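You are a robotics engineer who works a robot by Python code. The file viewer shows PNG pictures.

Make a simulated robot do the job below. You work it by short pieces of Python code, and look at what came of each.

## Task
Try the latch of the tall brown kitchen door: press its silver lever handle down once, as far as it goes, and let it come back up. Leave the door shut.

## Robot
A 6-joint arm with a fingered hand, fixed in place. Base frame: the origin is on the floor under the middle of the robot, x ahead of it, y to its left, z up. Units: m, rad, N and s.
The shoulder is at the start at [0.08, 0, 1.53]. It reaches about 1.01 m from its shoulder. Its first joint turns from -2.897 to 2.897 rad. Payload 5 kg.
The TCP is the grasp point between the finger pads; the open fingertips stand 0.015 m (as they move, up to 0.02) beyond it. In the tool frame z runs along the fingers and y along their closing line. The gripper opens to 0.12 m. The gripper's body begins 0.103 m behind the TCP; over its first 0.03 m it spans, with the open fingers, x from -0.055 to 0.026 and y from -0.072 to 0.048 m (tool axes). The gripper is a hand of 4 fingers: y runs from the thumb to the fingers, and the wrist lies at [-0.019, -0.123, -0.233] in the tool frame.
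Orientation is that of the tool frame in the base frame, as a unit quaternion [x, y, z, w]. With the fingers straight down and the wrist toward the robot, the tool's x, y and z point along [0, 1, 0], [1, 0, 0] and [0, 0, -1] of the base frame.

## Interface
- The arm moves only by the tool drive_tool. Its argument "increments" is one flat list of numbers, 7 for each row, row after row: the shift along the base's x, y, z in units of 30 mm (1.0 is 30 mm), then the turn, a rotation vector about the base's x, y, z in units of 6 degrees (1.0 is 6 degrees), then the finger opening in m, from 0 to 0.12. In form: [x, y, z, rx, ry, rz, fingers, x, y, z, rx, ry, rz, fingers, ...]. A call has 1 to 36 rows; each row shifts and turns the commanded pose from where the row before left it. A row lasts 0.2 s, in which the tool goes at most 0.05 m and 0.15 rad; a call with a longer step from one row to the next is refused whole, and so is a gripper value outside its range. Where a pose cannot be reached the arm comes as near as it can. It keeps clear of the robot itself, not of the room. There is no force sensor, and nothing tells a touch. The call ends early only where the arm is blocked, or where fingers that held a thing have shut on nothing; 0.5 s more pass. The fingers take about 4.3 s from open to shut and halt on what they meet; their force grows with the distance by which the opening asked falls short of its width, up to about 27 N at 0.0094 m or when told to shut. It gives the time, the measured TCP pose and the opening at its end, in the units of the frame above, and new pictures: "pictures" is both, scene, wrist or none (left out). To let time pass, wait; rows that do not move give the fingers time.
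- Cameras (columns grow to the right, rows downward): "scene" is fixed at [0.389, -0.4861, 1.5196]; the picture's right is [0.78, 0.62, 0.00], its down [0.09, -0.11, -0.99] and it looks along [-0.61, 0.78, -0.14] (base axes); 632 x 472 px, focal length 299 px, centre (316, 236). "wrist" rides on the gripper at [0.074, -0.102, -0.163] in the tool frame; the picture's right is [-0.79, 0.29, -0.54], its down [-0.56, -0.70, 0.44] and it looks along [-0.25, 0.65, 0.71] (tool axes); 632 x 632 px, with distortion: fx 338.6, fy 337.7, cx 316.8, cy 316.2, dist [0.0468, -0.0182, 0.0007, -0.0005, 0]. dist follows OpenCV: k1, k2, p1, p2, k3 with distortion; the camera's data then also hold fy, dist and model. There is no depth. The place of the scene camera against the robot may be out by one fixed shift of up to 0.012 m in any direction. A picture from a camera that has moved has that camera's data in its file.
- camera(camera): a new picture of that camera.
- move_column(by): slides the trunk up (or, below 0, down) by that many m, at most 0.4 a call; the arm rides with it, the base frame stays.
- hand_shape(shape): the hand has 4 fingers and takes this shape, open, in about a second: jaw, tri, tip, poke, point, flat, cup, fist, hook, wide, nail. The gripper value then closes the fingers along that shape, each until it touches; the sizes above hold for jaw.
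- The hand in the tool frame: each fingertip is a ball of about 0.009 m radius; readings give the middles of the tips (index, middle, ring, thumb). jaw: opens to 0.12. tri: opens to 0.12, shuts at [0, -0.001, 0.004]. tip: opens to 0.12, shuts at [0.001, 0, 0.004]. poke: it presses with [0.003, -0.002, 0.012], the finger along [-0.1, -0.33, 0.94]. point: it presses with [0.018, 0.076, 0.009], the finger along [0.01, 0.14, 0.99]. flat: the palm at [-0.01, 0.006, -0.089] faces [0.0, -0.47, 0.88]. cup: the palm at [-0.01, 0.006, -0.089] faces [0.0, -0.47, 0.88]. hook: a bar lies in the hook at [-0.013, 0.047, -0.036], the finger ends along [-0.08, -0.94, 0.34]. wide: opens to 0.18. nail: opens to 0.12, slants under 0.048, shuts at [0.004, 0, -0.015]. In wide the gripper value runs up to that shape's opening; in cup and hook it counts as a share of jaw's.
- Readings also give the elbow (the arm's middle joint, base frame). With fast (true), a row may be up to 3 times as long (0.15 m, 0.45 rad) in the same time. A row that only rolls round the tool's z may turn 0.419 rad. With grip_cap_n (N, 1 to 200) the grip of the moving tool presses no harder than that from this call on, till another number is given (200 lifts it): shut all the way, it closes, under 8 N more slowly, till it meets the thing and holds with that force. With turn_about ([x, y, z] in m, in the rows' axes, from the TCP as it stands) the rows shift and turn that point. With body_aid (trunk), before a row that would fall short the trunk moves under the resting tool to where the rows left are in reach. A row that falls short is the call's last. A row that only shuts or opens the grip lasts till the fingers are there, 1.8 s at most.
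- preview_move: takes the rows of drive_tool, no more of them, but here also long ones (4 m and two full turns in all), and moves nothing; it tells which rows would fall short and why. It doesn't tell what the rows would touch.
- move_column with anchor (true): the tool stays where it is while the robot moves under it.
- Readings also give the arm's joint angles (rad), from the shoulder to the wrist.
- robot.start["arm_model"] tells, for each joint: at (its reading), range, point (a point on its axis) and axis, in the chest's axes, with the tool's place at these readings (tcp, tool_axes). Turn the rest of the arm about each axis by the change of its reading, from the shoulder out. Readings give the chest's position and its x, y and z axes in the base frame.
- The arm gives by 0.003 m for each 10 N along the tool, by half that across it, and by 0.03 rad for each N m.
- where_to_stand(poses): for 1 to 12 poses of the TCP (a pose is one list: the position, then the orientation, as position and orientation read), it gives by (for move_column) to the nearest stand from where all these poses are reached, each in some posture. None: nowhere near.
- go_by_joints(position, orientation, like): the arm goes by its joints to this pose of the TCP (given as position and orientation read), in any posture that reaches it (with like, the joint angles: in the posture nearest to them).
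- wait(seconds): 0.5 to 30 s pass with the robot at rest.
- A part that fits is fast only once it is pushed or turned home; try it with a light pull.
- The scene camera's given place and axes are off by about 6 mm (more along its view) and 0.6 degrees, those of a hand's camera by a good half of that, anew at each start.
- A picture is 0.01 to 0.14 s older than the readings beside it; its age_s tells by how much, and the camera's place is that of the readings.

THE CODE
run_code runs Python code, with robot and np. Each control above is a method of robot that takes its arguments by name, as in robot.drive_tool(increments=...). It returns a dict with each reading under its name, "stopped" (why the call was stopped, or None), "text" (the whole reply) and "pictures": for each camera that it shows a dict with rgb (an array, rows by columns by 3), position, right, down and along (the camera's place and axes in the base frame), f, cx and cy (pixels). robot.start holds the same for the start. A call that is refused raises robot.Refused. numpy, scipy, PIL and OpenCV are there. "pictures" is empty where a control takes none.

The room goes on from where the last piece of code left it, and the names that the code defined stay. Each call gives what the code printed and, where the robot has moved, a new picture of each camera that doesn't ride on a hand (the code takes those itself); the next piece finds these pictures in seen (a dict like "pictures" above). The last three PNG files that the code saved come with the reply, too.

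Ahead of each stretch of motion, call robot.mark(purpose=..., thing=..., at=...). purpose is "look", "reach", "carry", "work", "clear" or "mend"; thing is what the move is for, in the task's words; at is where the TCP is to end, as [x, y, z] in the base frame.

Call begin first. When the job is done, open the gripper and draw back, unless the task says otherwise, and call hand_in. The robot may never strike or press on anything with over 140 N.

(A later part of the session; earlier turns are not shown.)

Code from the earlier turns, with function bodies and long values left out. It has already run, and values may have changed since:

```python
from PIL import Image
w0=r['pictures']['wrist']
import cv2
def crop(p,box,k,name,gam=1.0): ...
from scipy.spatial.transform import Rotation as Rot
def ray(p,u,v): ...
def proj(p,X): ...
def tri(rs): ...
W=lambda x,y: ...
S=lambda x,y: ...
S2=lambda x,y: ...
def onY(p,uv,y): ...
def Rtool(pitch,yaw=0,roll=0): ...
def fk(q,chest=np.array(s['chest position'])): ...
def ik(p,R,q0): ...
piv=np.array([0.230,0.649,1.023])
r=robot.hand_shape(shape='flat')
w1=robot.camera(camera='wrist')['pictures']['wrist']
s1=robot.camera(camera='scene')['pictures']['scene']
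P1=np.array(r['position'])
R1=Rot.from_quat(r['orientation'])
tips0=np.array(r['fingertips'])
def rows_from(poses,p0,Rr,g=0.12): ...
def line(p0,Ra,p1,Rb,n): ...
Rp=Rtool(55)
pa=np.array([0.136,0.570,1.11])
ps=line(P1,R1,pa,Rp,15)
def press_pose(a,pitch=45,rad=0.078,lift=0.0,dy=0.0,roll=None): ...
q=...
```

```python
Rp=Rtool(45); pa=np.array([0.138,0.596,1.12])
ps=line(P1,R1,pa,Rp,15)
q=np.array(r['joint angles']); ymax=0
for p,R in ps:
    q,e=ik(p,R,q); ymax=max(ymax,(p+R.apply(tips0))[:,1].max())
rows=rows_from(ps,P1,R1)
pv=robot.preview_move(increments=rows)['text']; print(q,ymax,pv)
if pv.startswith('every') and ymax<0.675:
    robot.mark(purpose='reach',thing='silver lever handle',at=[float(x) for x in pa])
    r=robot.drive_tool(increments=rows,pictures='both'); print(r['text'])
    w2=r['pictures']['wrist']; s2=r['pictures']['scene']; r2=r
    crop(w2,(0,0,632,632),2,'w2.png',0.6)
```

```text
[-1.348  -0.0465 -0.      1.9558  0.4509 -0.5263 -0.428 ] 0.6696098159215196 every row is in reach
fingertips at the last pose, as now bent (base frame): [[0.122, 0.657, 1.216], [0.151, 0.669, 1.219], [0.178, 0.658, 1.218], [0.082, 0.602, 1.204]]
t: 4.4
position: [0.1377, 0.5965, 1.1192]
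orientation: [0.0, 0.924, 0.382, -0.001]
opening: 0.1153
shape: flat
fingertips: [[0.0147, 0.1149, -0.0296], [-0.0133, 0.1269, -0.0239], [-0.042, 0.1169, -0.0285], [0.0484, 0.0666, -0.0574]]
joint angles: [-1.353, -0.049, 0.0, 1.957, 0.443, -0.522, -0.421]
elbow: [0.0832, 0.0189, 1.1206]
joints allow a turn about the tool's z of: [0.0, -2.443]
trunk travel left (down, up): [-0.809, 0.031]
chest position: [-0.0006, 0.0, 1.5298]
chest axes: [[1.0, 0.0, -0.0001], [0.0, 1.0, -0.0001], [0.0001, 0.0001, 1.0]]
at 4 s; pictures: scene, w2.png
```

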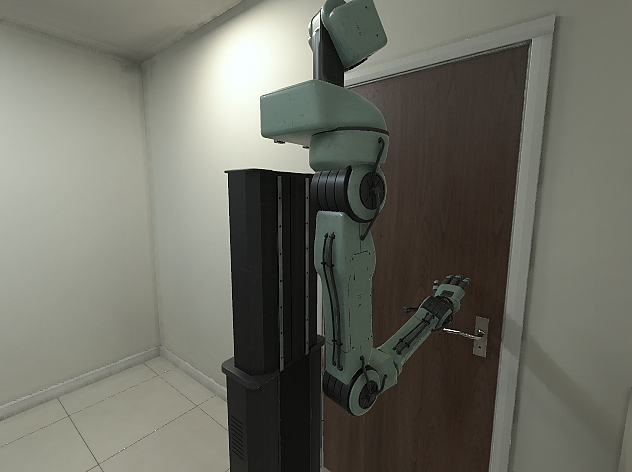

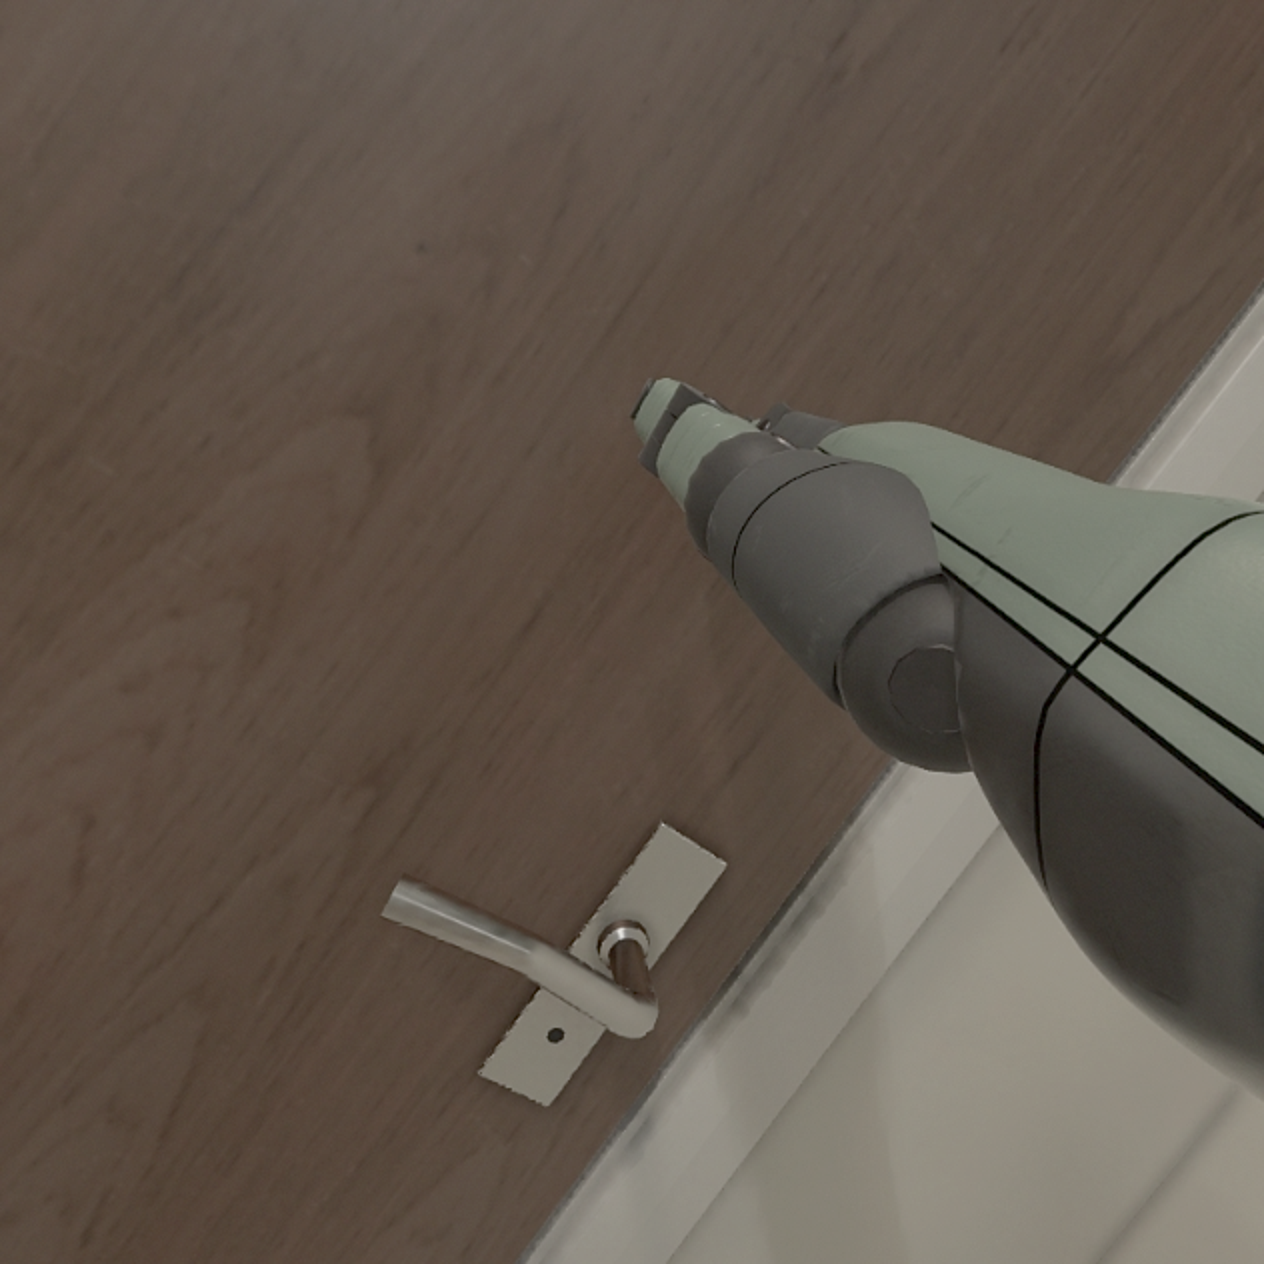

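```python
crop(w2,(180,400,380,570),6,'w2c.png',0.6)
W2=lambda x,y:(x/2-.5,y/2-.5)
pp={'TL':(W(342,230),W2(664,824)),'TR':(W(535,78),W2(727,863)),'BL':(W(298,603),W2(480,1074)),'BR':(W(433,478),W2(548,1106)),'key':(W(386,475),W2(556,1035)),
'rose':(W(442,362),W2(625,947)),'bend':(W(648,505),W2(635,1015)),'kink':(W(458,790),W2(533,960)),'tip':(W(133,1137),W2(394,897))}
for k,(a,b) in pp.items(): print(k,*tri([ray(w0,*a),ray(w2,*b)]))
```

```text
TL [0.209  0.6981 1.0826] [np.float64(0.0021777664725690597), np.float64(0.002177766472568824)]
TR [0.2476 0.6973 1.0835] [np.float64(0.0023095497655184686), np.float64(0.0023095497655188013)]
BL [0.2101 0.6994 0.9336] [np.float64(0.0028889656527970316), np.float64(0.002888965652797105)]
BR [0.2476 0.6971 0.9357] [np.float64(0.0025182907487161545), np.float64(0.0025182907487160656)]
key [0.2291 0.6975 0.9685] [np.float64(0.002771058011358759), np.float64(0.002771058011358814)]
rose [0.228  0.6918 1.0252] [np.float64(0.0029535485894548836), np.float64(0.0029535485894547717)]
bend [0.2262 0.6504 1.0224] [np.float64(0.002636398927171248), np.float64(0.002636398927171056)]
kink [0.1705 0.6447 1.0252] [np.float64(0.0003940441716523265), np.float64(0.0003940441716524161)]
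tip [0.1156 0.6505 1.0181] [np.float64(0.002511686508794965), np.float64(0.0025116865087949536)]
at 4 s; pictures: w2c.png
```

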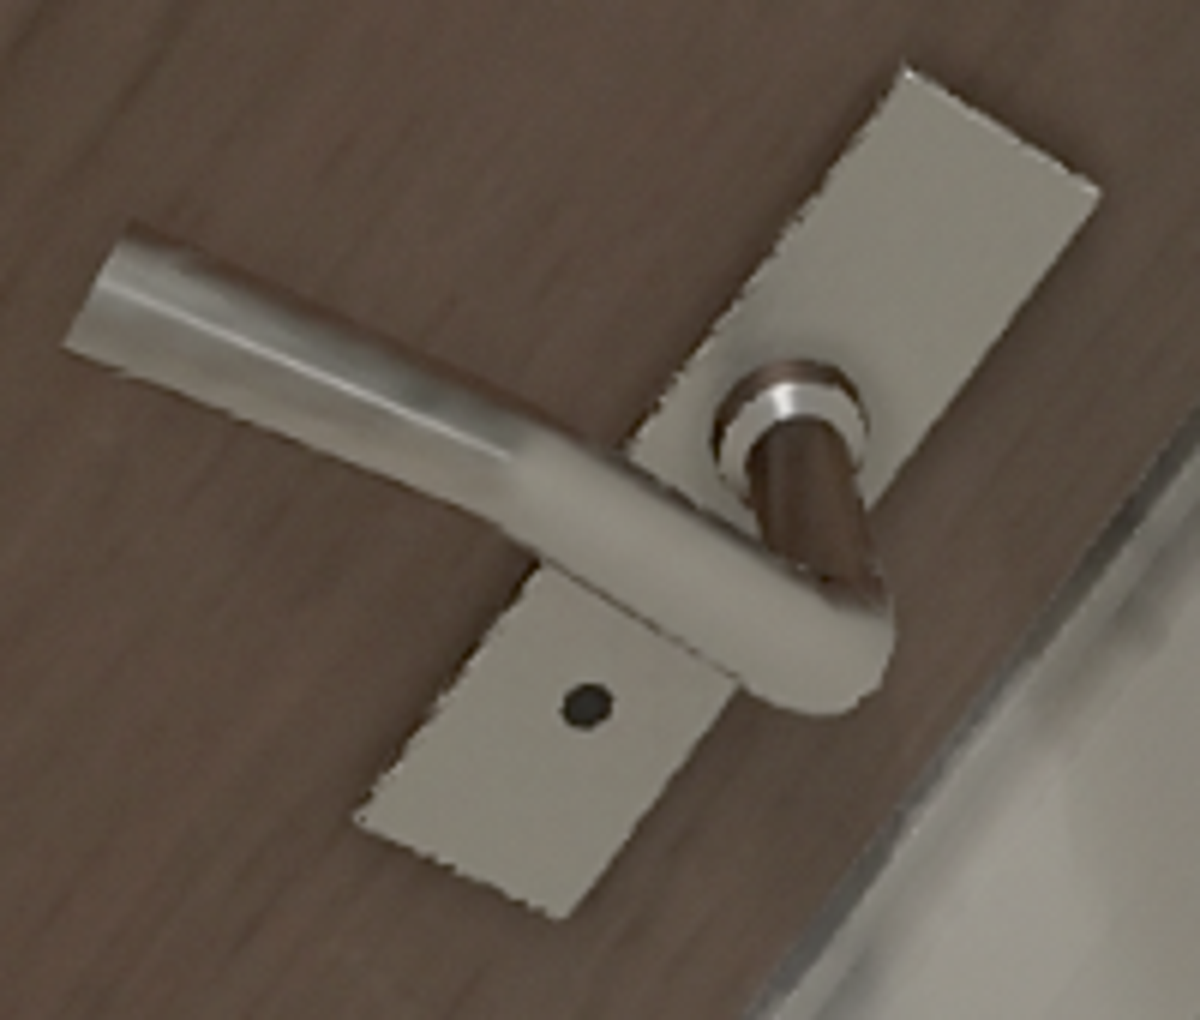

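```python
robot.mark(purpose='reach',thing='silver lever handle',at=[0.138,0.596,0.96])
r=robot.move_column(by=-0.16); print(r['text']); r3=r
w3=robot.camera(camera='wrist')['pictures']['wrist']; s3=robot.camera(camera='scene')['pictures']['scene']
crop(w3,(200,150,530,480),4,'w3.png',0.6); crop(s3,(400,290,520,400),8,'s3.png',0.7)
```

```text
t: 6.9
position: [0.1374, 0.5953, 0.9597]
orientation: [0.001, 0.924, 0.382, 0.0]
opening: 0.1153
shape: flat
fingertips: [[0.0147, 0.1149, -0.0296], [-0.0133, 0.1269, -0.0239], [-0.042, 0.1169, -0.0285], [0.0484, 0.0666, -0.0574]]
joint angles: [-1.353, -0.047, 0.0, 1.958, 0.44, -0.527, -0.415]
elbow: [0.0844, 0.0185, 0.96]
trunk travel left (down, up): [-0.649, 0.191]
chest position: [-0.0006, 0.0011, 1.3698]
chest axes: [[1.0, 0.0, 0.0001], [0.0, 1.0, 0.0], [-0.0001, 0.0, 1.0]]
at 7 s; pictures: scene, w3.png, s3.png
```

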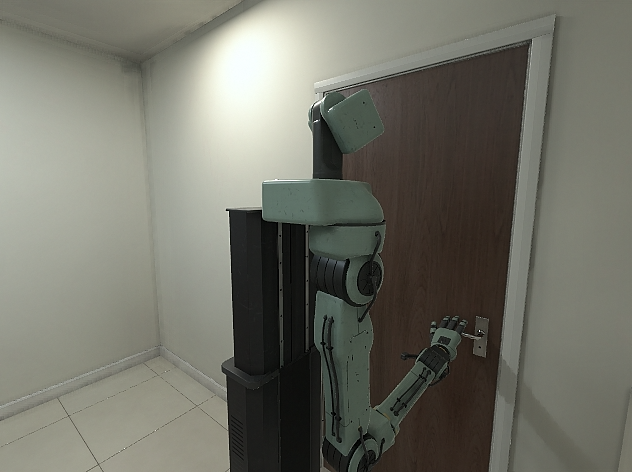

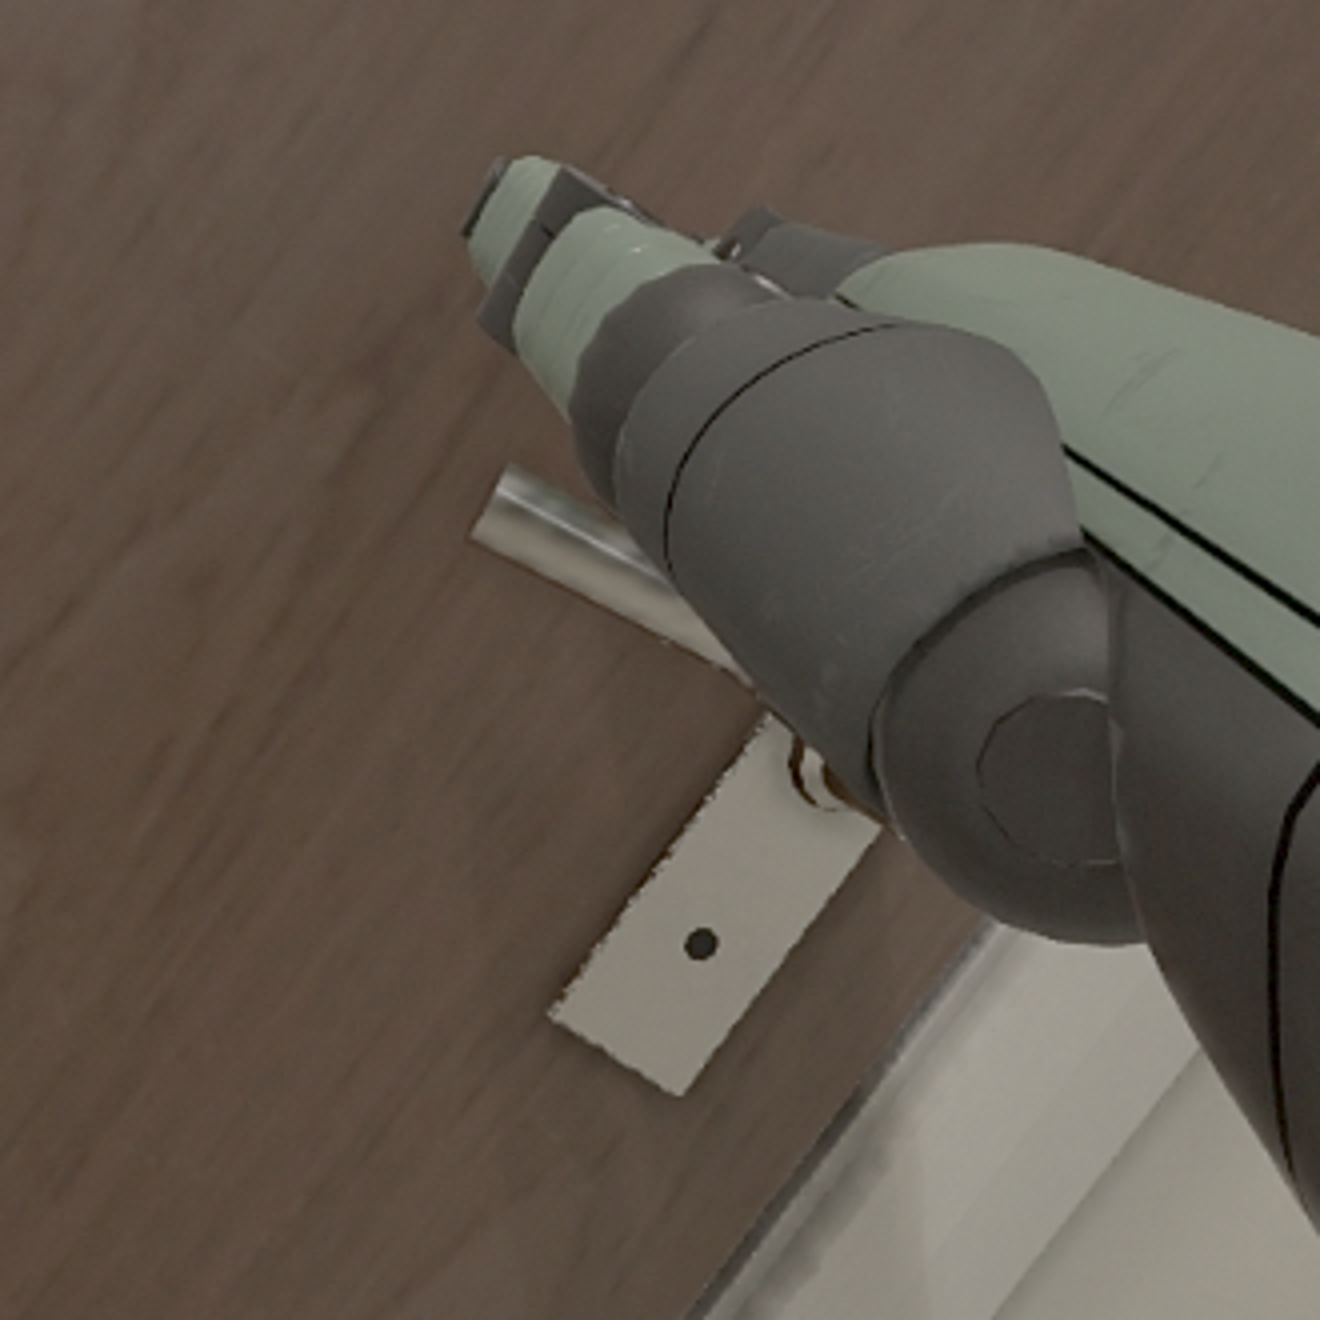

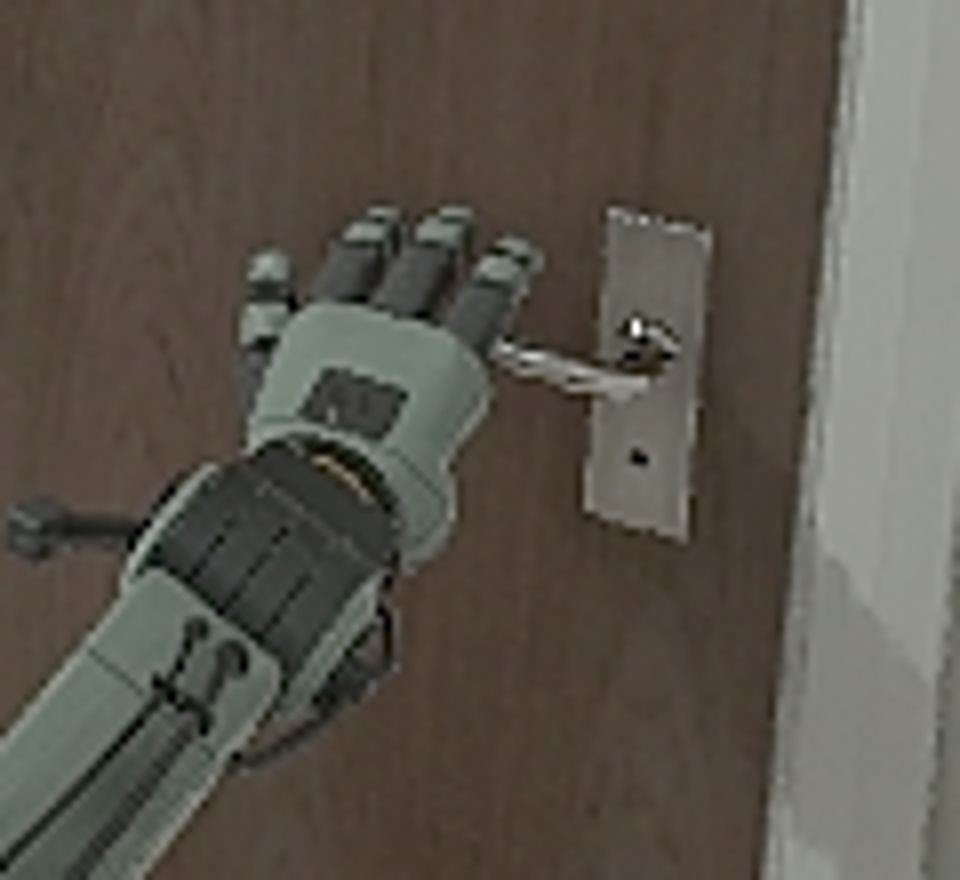

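```python
W3=lambda x,y:(200+x/4-.5,150+y/4-.5)
for k,c in dict(BL=W3(549,1016),BR=W3(682,1097),key=W3(701,944),tip=W3(491,501)).items():
    print(k,*tri([ray(w0,*pp[k][0]),ray(w2,*pp[k][1]),ray(w3,*c)]))
tips0=np.array(r['fingertips']); piv=np.array([0.229,0.650,1.0245])
Rc=Rtool(45,roll=-5); pc=np.array([0.1555,0.682,1.044])-Rc.apply(tips0[1])
def arc(a,dy=0.0):
    Q=Rot.from_euler('y',-a,degrees=True); return piv+Q.apply(pc-piv)+[0,dy,0],Q*Rc
cur=(np.array(r['position']),Rot.from_quat(r['orientation']))
print(pc,robot.preview_move(increments=rows_from(line(*cur,pc,Rc,3)+[arc(a) for a in range(4,69,4)],*cur))['text'])
```

```text
BL [0.2097 0.7003 0.9323] [np.float64(0.0038289953214295865), np.float64(0.0020199524198389533), np.float64(0.0018552259669558954)]
BR [0.2481 0.698  0.9339] [np.float64(0.002951016906355142), np.float64(0.0022793101889132168), np.float64(0.0009506138254947343)]
key [0.229  0.6984 0.9672] [np.float64(0.0035239870468804597), np.float64(0.0021158395056388338), np.float64(0.001486005073419985)]
tip [0.1149 0.6507 1.0182] [np.float64(0.0031407710725676365), np.float64(0.0018827915728538308), np.float64(0.0012585504296474656)]
[0.1515 0.6092 0.9366] every row is in reach
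fingertips at the last pose, as now bent (base frame): [[0.179, 0.669, 0.935], [0.183, 0.682, 0.964], [0.195, 0.672, 0.989], [0.183, 0.616, 0.898]]
at 7 s; pictures: scene
```

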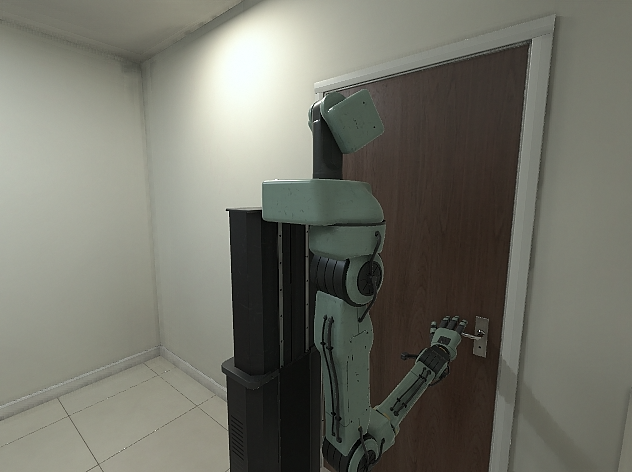

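```python
cmd=(np.array([0.138,0.596,0.96]),Rtool(45))
def go(poses,pic='both'):
    global cmd
    rr=robot.drive_tool(increments=rows_from(poses,*cmd),pictures=pic); cmd=poses[-1]; return rr
def report(rr,tag):
    print(rr['text'],rr['stopped'])
    P=np.array(rr['position']);R=Rot.from_quat(rr['orientation'])
    print('err',P-cmd[0],np.degrees((R*cmd[1].inv()).as_rotvec()))
    print('tip defl',np.array(rr['fingertips'])-tips0); print('tips',P+R.apply(rr['fingertips']))
    crop(rr['pictures']['wrist'],(200,150,530,480),4,'w%s.png'%tag,0.6); crop(rr['pictures']['scene'],(400,290,520,400),8,'s%s.png'%tag,0.7)
robot.mark(purpose='reach',thing='silver lever handle',at=[float(x) for x in pc])
r=go(line(*cmd,pc,Rc,3),'wrist'); r4=r; w4=r['pictures']['wrist']; print(r['text'])
crop(w4,(200,150,530,480),4,'w4.png',0.6)
if r['stopped'] is None and np.abs(np.array(r['fingertips'])-tips0).max()<0.005:
    robot.mark(purpose='work',thing='silver lever handle',at=[float(x) for x in arc(28)[0]])
    r=go([arc(a) for a in range(4,29,4)]); r5=r; report(r,'5')
```

```text
t: 7.9
position: [0.151, 0.6091, 0.9358]
orientation: [-0.017, 0.923, 0.382, 0.041]
opening: 0.1153
shape: flat
fingertips: [[0.0147, 0.1149, -0.0296], [-0.0133, 0.1269, -0.0239], [-0.042, 0.1169, -0.0285], [0.0484, 0.0666, -0.0574]]
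joint angles: [-1.342, -0.023, 0.0, 1.864, 0.494, -0.464, -0.569]
elbow: [0.088, 0.0298, 0.9618]
joints allow a turn about the tool's z of: [0.0, -2.793]
trunk travel left (down, up): [-0.649, 0.191]
chest position: [-0.0005, 0.0011, 1.3698]
chest axes: [[1.0, 0.0, 0.0], [0.0, 1.0, -0.0001], [0.0, 0.0001, 1.0]]
t: 10.0
position: [0.1998, 0.6084, 0.9105]
orientation: [-0.109, 0.885, 0.369, 0.264]
opening: 0.1153
shape: flat
fingertips: [[0.0158, 0.114, -0.0281], [-0.0133, 0.1269, -0.0239], [-0.0425, 0.1159, -0.0292], [0.0484, 0.0666, -0.0574]]
joint angles: [-1.314, -0.028, 0.0, 1.782, 0.553, -0.346, -1.127]
elbow: [0.0864, 0.0246, 0.9648]
joints allow a turn about the tool's z of: [0.0, -2.618]
trunk travel left (down, up): [-0.649, 0.191]
chest position: [-0.001, 0.0012, 1.3698]
chest axes: [[1.0, 0.0002, 0.0004], [-0.0002, 1.0, -0.0001], [-0.0004, 0.0001, 1.0]] None
err [-0.0021 -0.0008 -0.    ] [ 0.2562 -0.1751  0.037 ]
tip defl [[ 0.0011 -0.0009  0.0015]
 [ 0.      0.      0.    ]
 [-0.0005 -0.001  -0.0007]
 [ 0.      0.      0.    ]]
tips [[0.1316 0.6688 0.9862]
 [0.1525 0.6808 1.0074]
 [0.1792 0.6692 1.0199]
 [0.1113 0.6146 0.9574]]
at 10 s; pictures: scene, w4.png, w5.png, s5.png
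```

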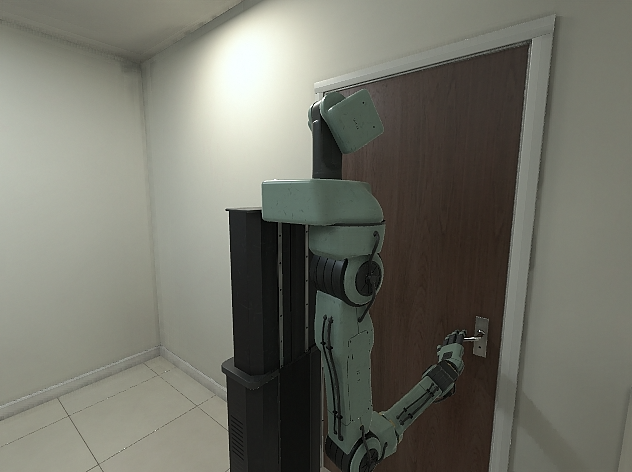

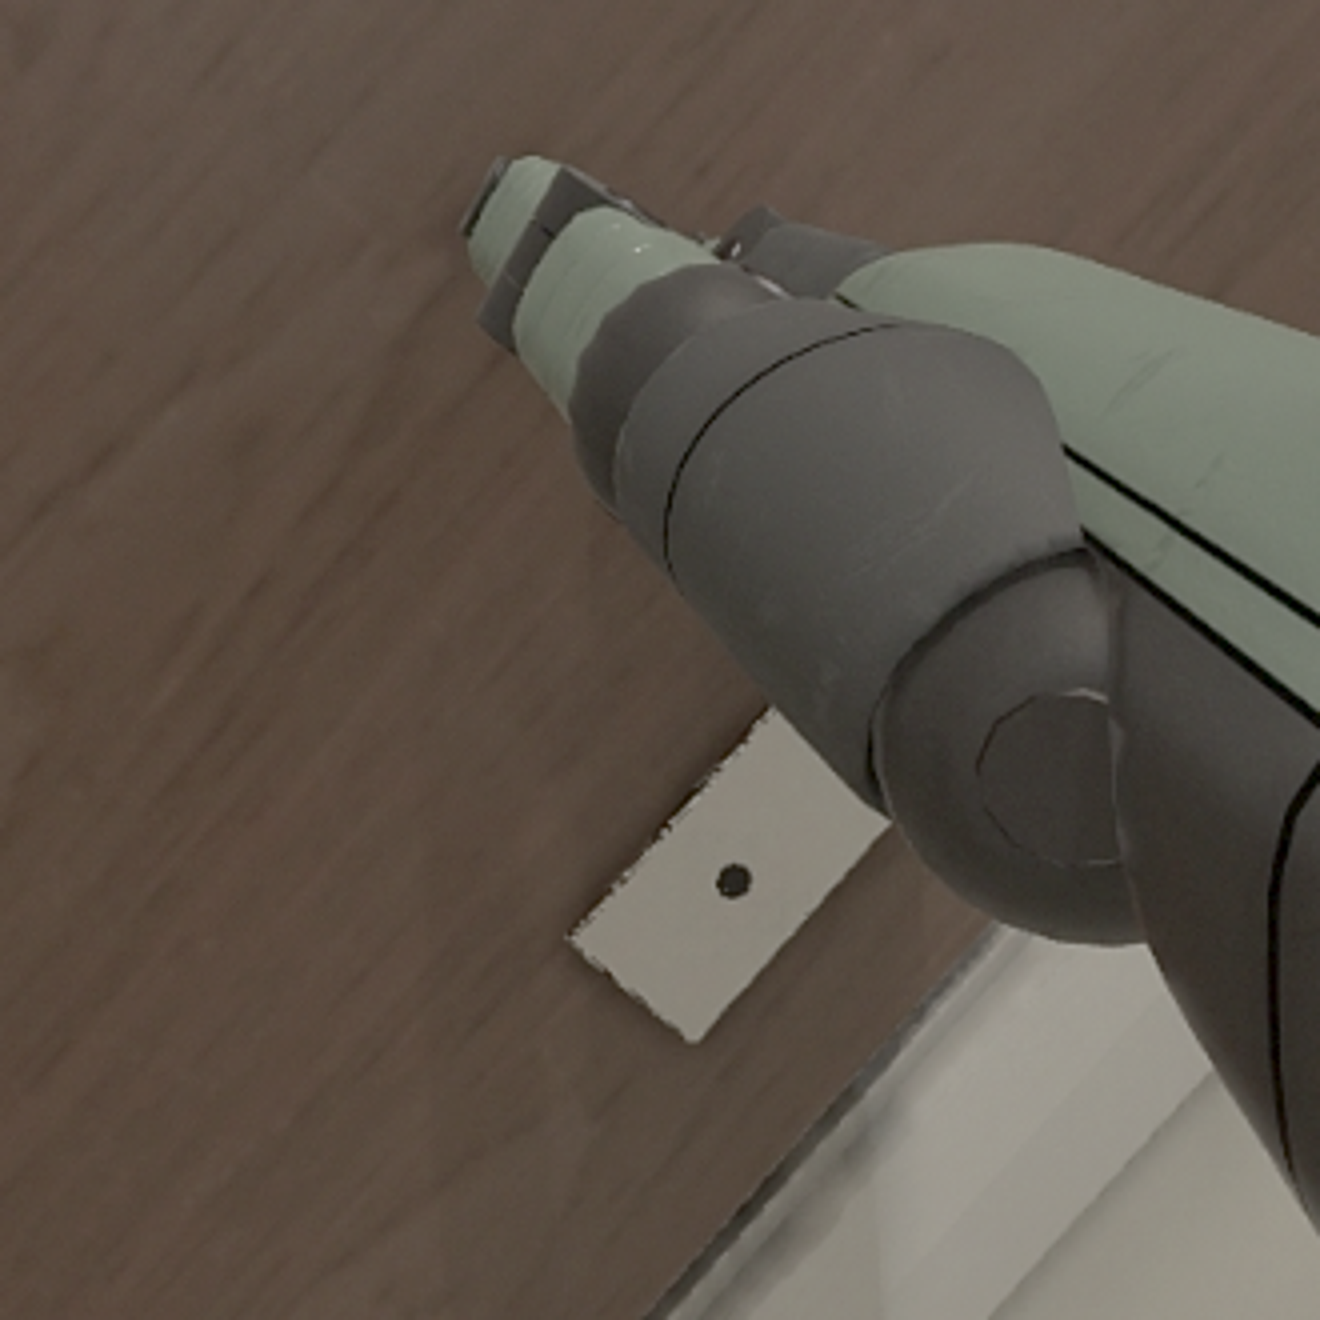

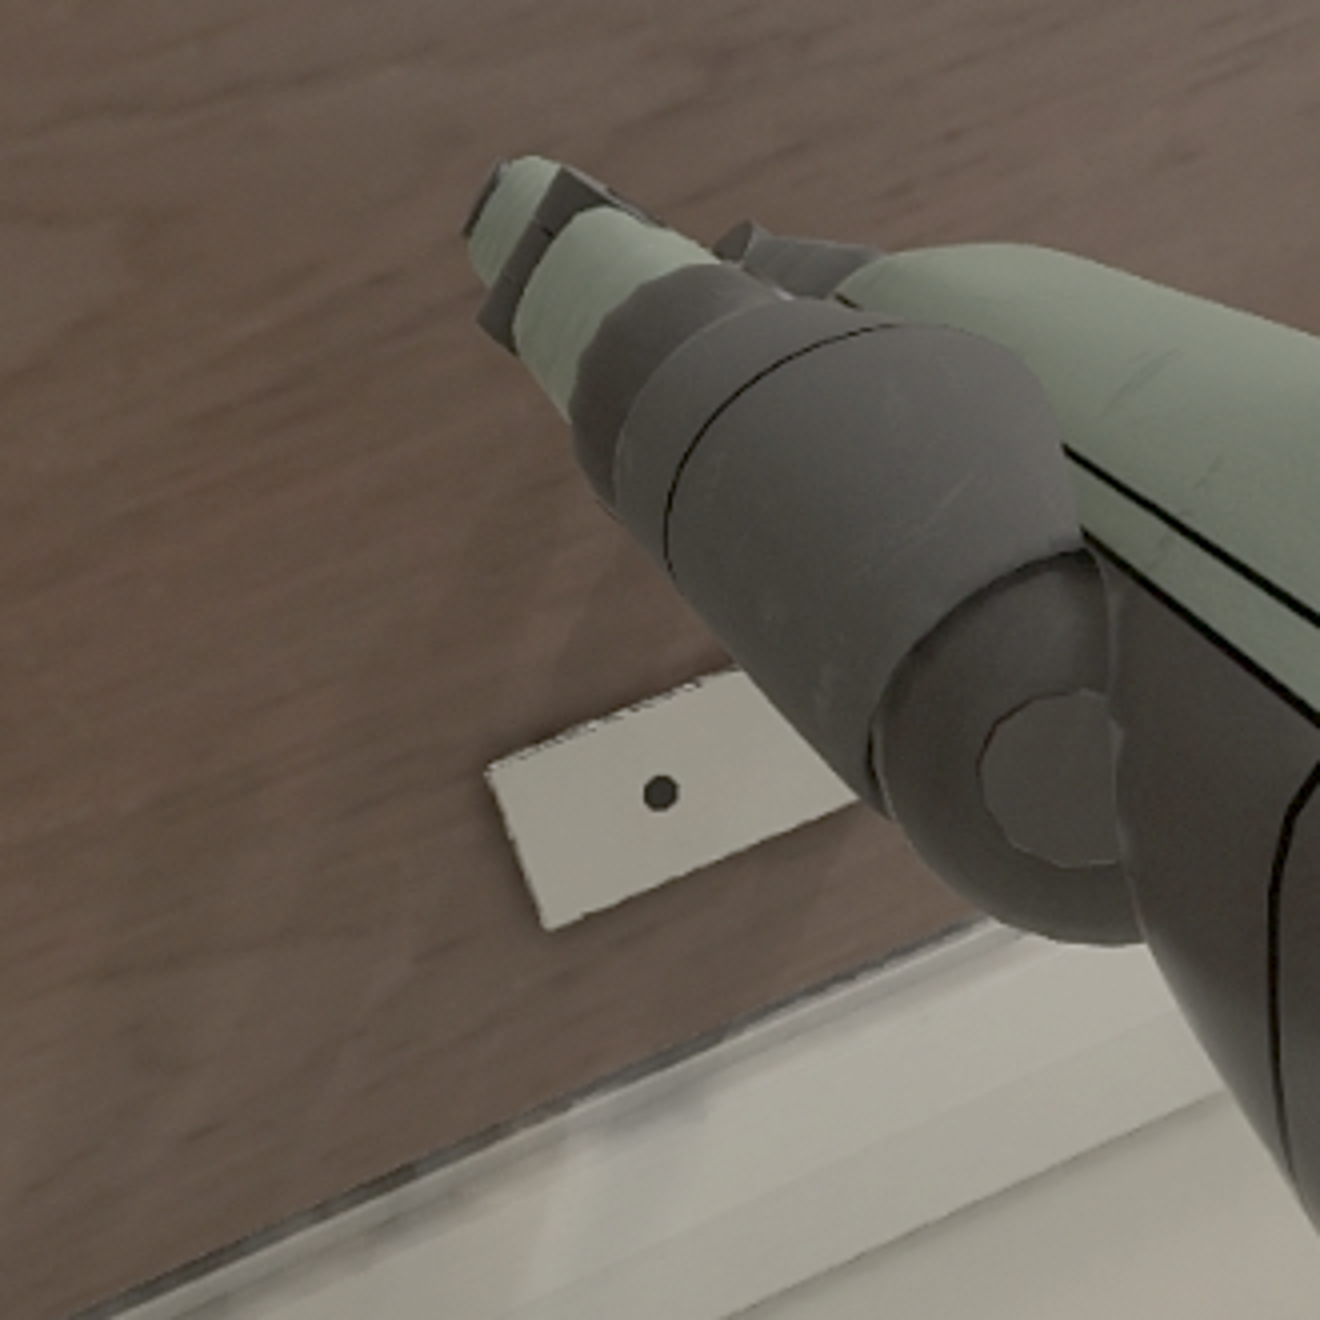

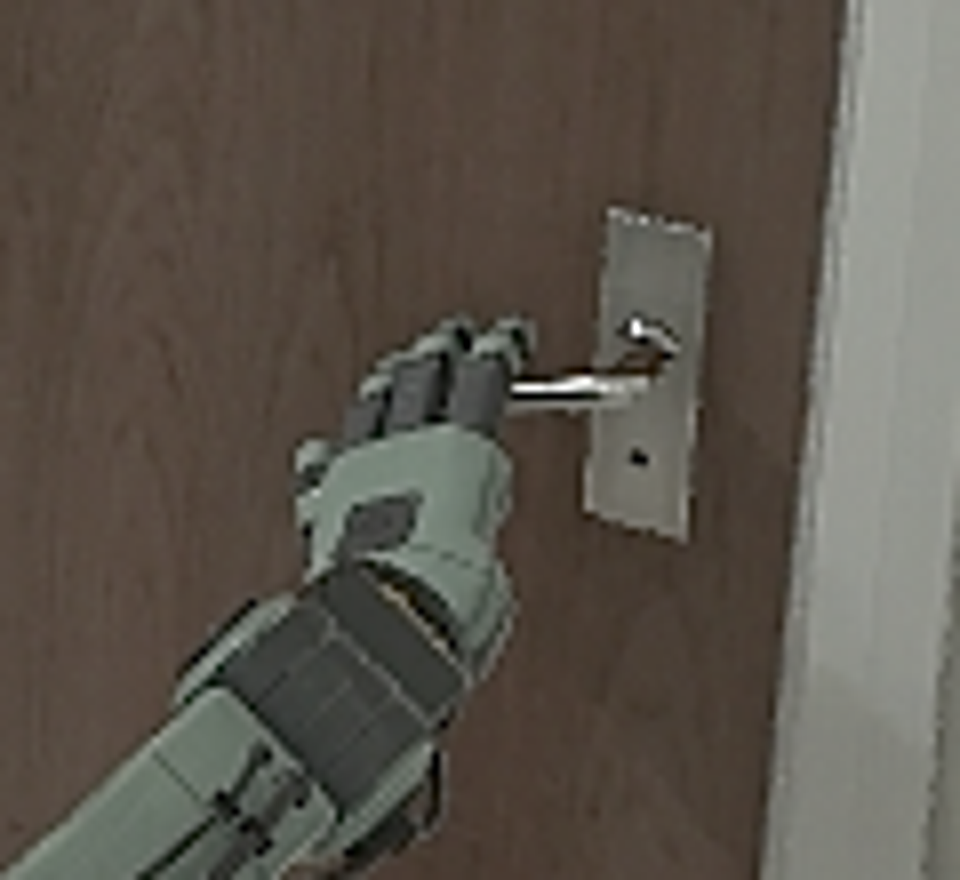

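```python
w5=r5['pictures']['wrist']; s5=r5['pictures']['scene']
F={k:onY(w3,c,0.698) for k,c in dict(BL=W3(549,1016),BR=W3(682,1097),key=W3(701,944)).items()}
for w,obs in ((w4,dict(BL=W3(567,937),BR=W3(695,1045),key=W3(733,881))),(w5,dict(BL=W3(487,769),BR=W3(548,932),key=W3(660,793)))):
    for k in F: print(k,np.array(obs[k])-proj(w,F[k]),F[k]-onY(w,obs[k],0.698))
from PIL import ImageDraw
def avg(cam,n=6):
    ps=[robot.camera(camera=cam)['pictures'][cam] for i in range(n)]
    p=dict(ps[-1]); p['rgb']=np.mean([x['rgb'] for x in ps],0); return p
def lever_pts(a):
    Q=Rot.from_euler('y',-a,degrees=True)
    return piv+Q.apply([[0,0,0],[-0.058,0,0],[-0.114,0,-0.006]])
def overlay(p,angs,name,box=(435,315,495,365),k=18):
    im=Image.fromarray((255*(p['rgb']/255.)**.7).astype(np.uint8)).crop(box).resize(((box[2]-box[0])*k,(box[3]-box[1])*k),Image.BICUBIC)
    d=ImageDraw.Draw(im)
    for a in angs:
        L=[tuple((proj(p,X)-[2.65,0]+.5-box[:2])*k) for X in lever_pts(a)]
        d.line(L,fill=(255,0,0),width=1); d.text(L[-1],str(a),fill=(255,255,0))
    im.save(name)
s5=avg('scene')
overlay(s1,[0],'o1.png'); overlay(s5,[0,10,20,30,40],'o5.png')
```

```text
BL [ 0.109  -2.9001] [ 0.0018  0.     -0.0021]
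BR [-0.2343 -0.9112] [ 0.0008  0.     -0.0005]
key [ 0.5001 -1.7852] [ 0.0008  0.     -0.0015]
BL [-1.8061 -0.5518] [0.0011 0.     0.0013]
BR [-2.7625 -0.033 ] [0.0011 0.     0.0023]
key [-1.6106 -0.5804] [0.0011 0.     0.0012]
at 10 s; pictures: o1.png, o5.png
```

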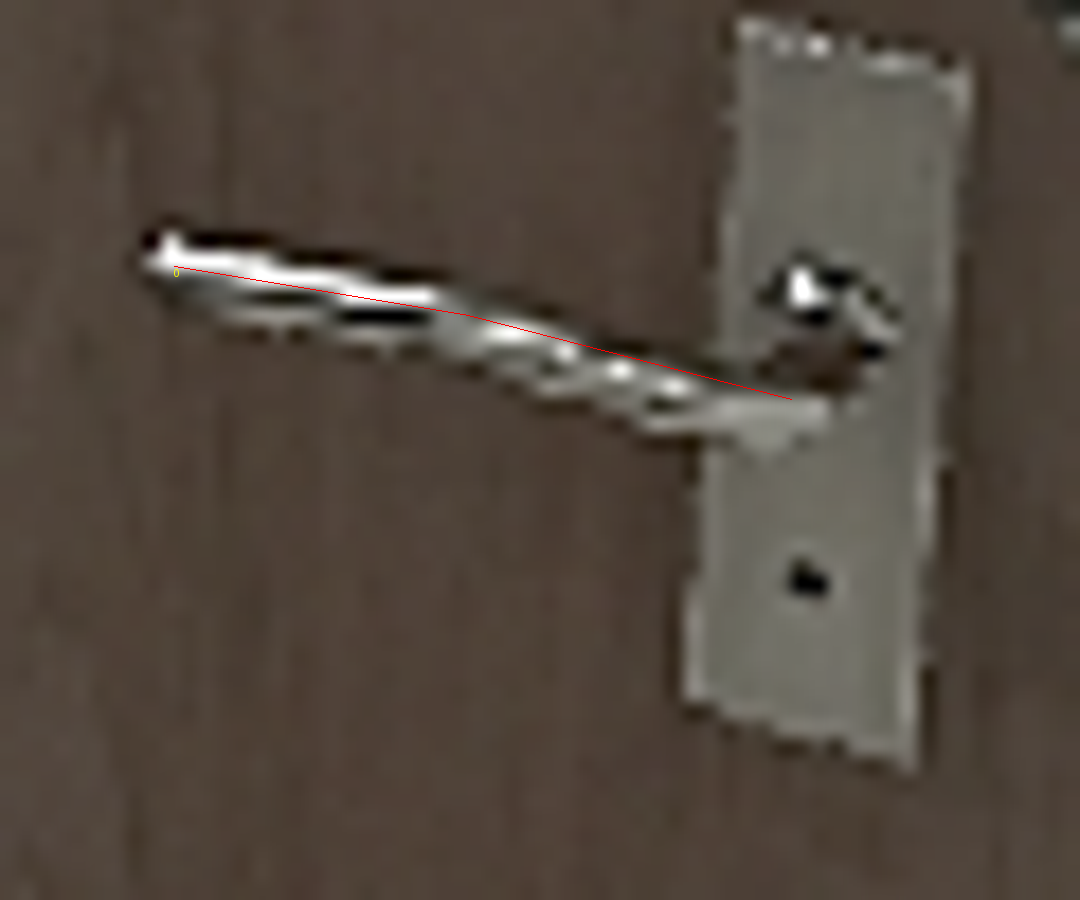

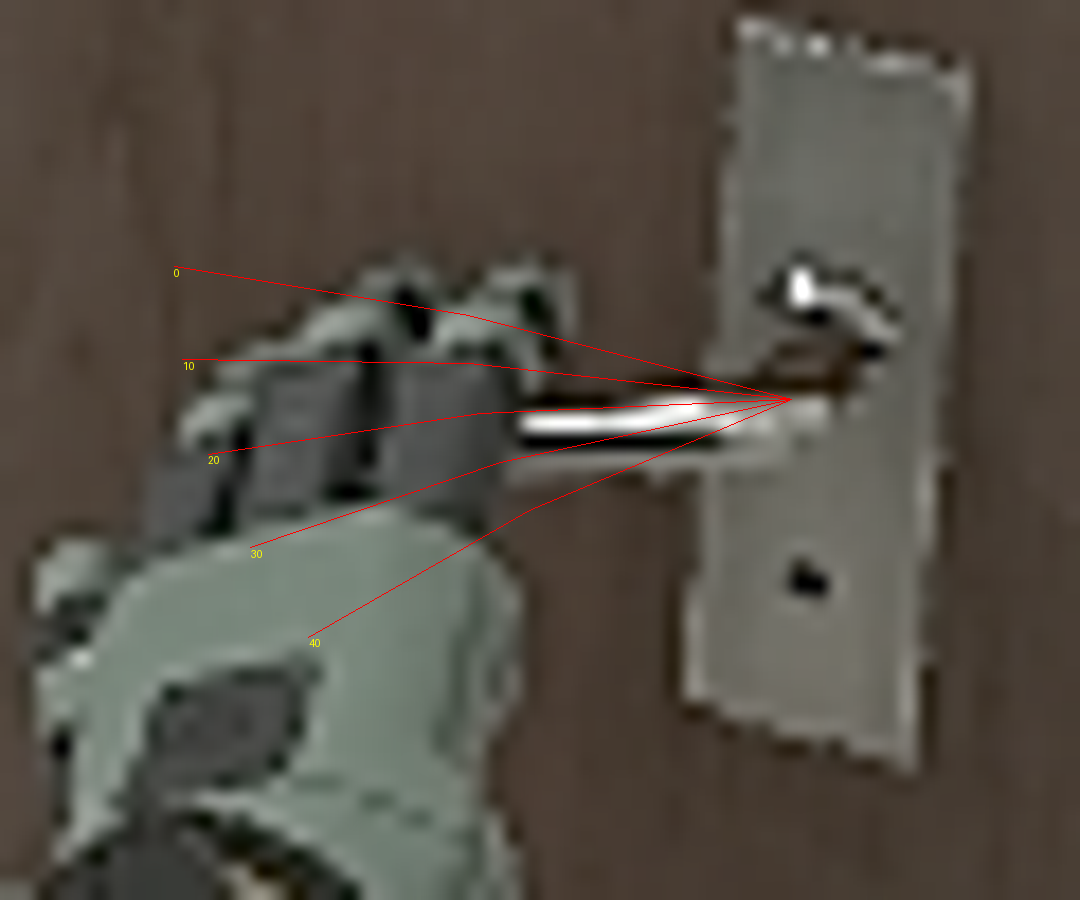

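```python
def keypos(w):
    u=proj(w,F['key']); g=w['rgb'].astype(float).mean(2)
    x0,y0=int(u[0]),int(u[1]); b=cv2.GaussianBlur(g,(0,0),2.5)-cv2.GaussianBlur(g,(0,0),6)
    sub=b[y0-14:y0+15,x0-14:x0+15]; j,i=np.unravel_index(sub.argmin(),sub.shape); x0+=i-14;y0+=j-14
    sub=g[y0-7:y0+8,x0-7:x0+8]; m=np.clip(np.median(sub)-15-sub,0,None); yy,xx=np.mgrid[-7:8,-7:8]
    return np.array([x0+(m*xx).sum()/m.sum(),y0+(m*yy).sum()/m.sum()])
def measure(rr,tag,angs):
    print(rr['text'],rr['stopped'])
    P=np.array(rr['position']);R=Rot.from_quat(rr['orientation'])
    print('err',P-cmd[0],np.degrees((R*cmd[1].inv()).as_rotvec()))
    print('tip defl',np.array(rr['fingertips'])-tips0)
    w=avg('wrist',3); sc=avg('scene'); k=keypos(w); print('key px',k-proj(w,F['key']),'give',F['key']-onY(w,k,0.698))
    crop(w,(200,150,530,480),3,'w%s.png'%tag,0.6); overlay(sc,angs,'o%s.png'%tag)
    return w,sc
robot.mark(purpose='work',thing='silver lever handle',at=[float(x) for x in arc(39,0.001)[0]])
r=go([arc(32,0.0004),arc(36,0.0008),arc(39,0.001)],'none'); r6=r
w6,s6=measure(r,'6',[20,30,40,50])
```

```text
t: 11.1
position: [0.2218, 0.6103, 0.9081]
orientation: [-0.145, 0.856, 0.355, 0.348]
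opening: 0.0
shape: flat
fingertips: [[0.0142, 0.1159, -0.0319], [-0.0133, 0.1269, -0.0239], [-0.0425, 0.1159, -0.0292], [0.0484, 0.0666, -0.0574]]
joint angles: [-1.293, -0.021, 0.0, 1.747, 0.628, -0.312, -1.4]
elbow: [0.0871, 0.0326, 0.9643]
joints allow a turn about the tool's z of: [0.175, -2.618]
trunk travel left (down, up): [-0.649, 0.191]
chest position: [-0.0011, 0.0006, 1.3698]
chest axes: [[1.0, 0.0001, 0.0005], [-0.0001, 1.0, 0.0003], [-0.0005, -0.0003, 1.0]] None
err [-0.0023  0.0001  0.0006] [ 0.0087 -0.2751  0.1009]
tip defl [[-0.0005  0.001  -0.0023]
 [ 0.      0.      0.    ]
 [-0.0005 -0.001  -0.0007]
 [ 0.      0.      0.    ]]
key px [-0.3857 -0.4947] give [0.0005 0.     0.0003]
at 11 s; pictures: scene, w6.png, o6.png
```

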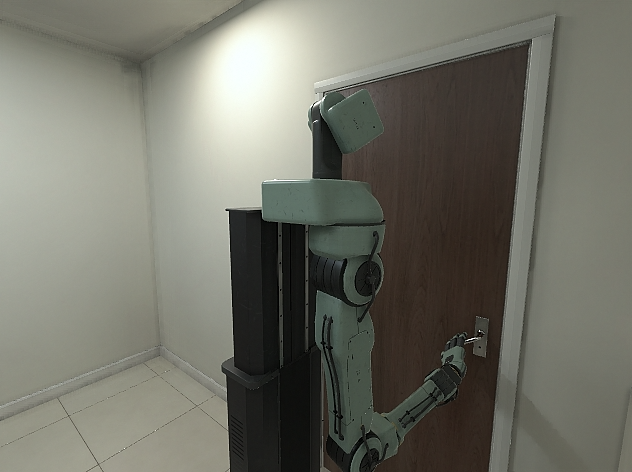

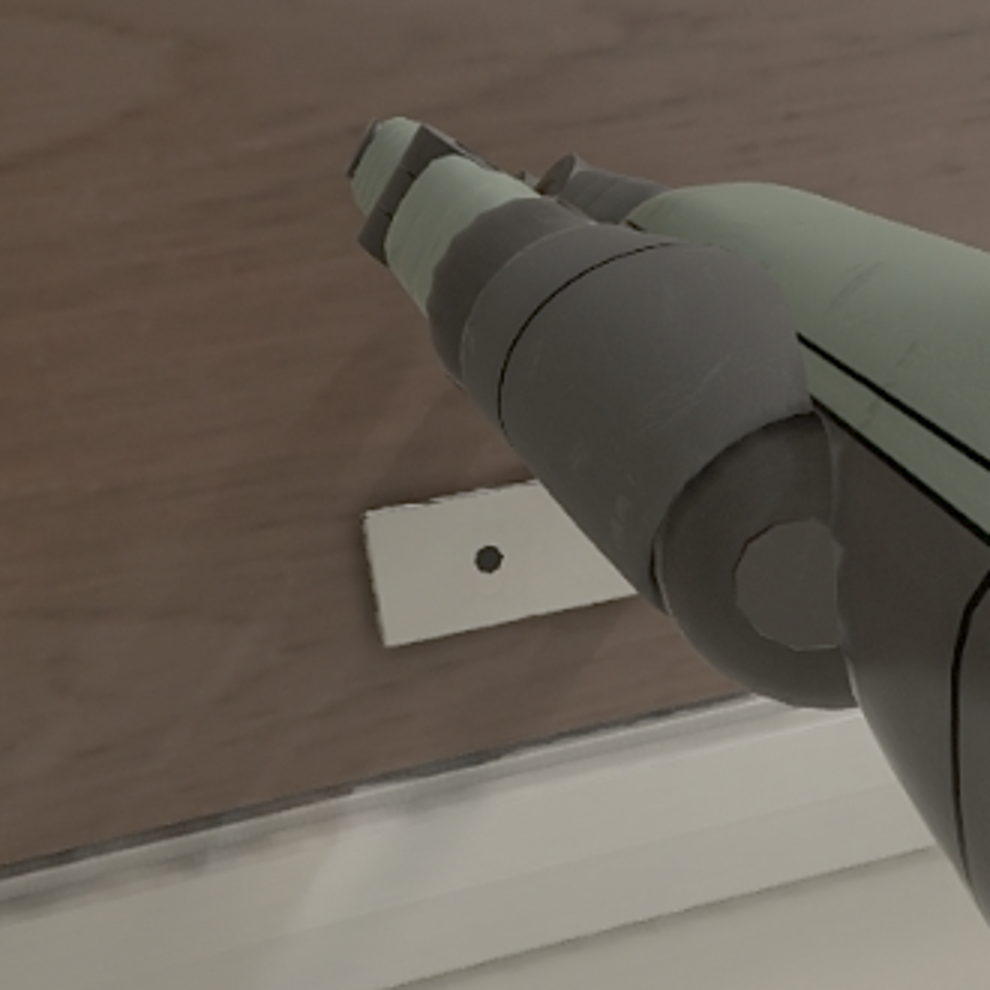

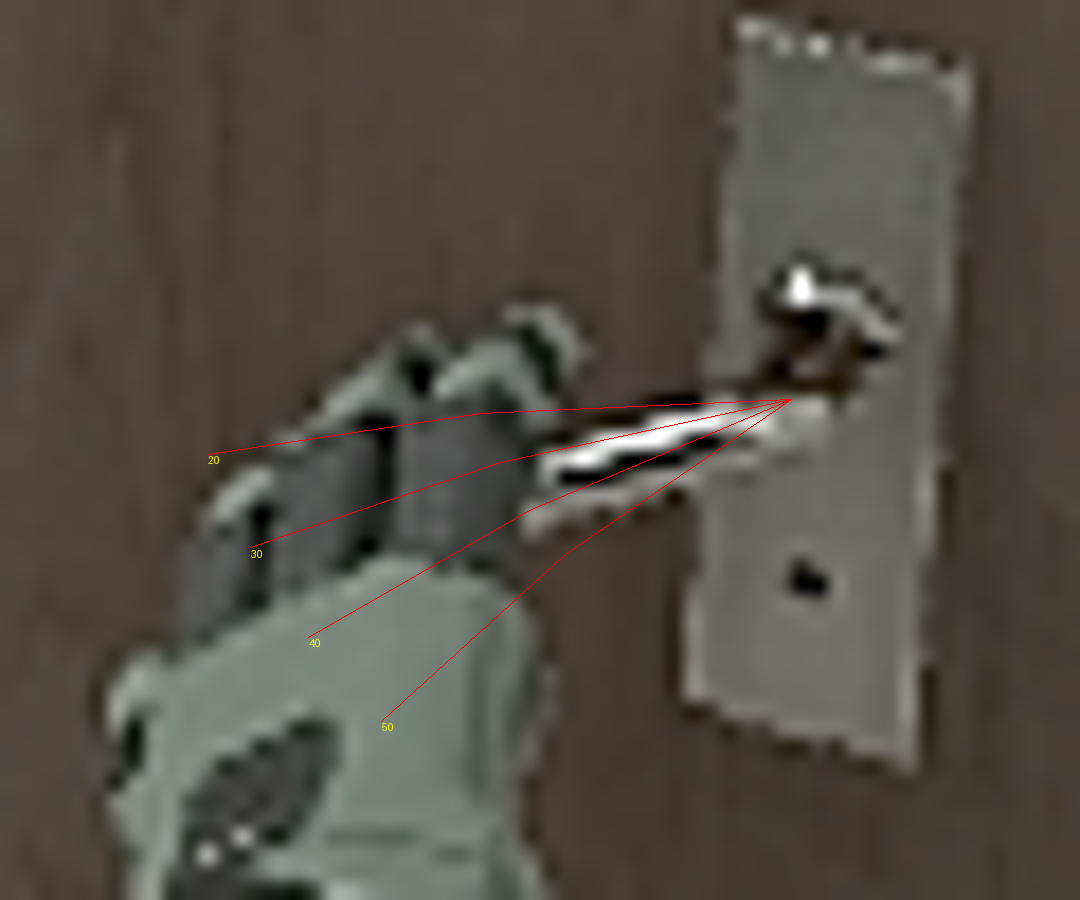

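```python
robot.mark(purpose='work',thing='silver lever handle',at=[float(x) for x in arc(48,0.001)[0]])
r=go([arc(42,0.001),arc(45,0.001),arc(48,0.001)],'none'); r7=r
w7,s7=measure(r,'7',[20,30,40,50])
```

```text
t: 12.1
position: [0.236, 0.6088, 0.9117]
orientation: [-0.172, 0.824, 0.35, 0.411]
opening: 0.0
shape: flat
fingertips: [[0.0133, 0.1181, -0.0344], [-0.0133, 0.1269, -0.0239], [-0.0425, 0.1159, -0.0292], [0.0484, 0.0666, -0.0574]]
joint angles: [-1.272, -0.016, 0.0, 1.724, 0.759, -0.288, -1.677]
elbow: [0.0897, 0.0298, 0.9631]
joints allow a turn about the tool's z of: [4.189, -2.618]
trunk travel left (down, up): [-0.649, 0.191]
chest position: [-0.0017, -0.0008, 1.3712]
chest axes: [[1.0, 0.0005, 0.001], [-0.0005, 1.0, 0.0004], [-0.001, -0.0004, 1.0]] None
err [-0.0065 -0.0014  0.0036] [0.7401 0.0823 0.577 ]
tip defl [[-0.0014  0.0032 -0.0048]
 [ 0.      0.      0.    ]
 [-0.0005 -0.001  -0.0007]
 [ 0.      0.      0.    ]]
key px [-2.9453 -2.6355] give [0.0025 0.     0.0027]
at 12 s; pictures: scene, w7.png, o7.png
```

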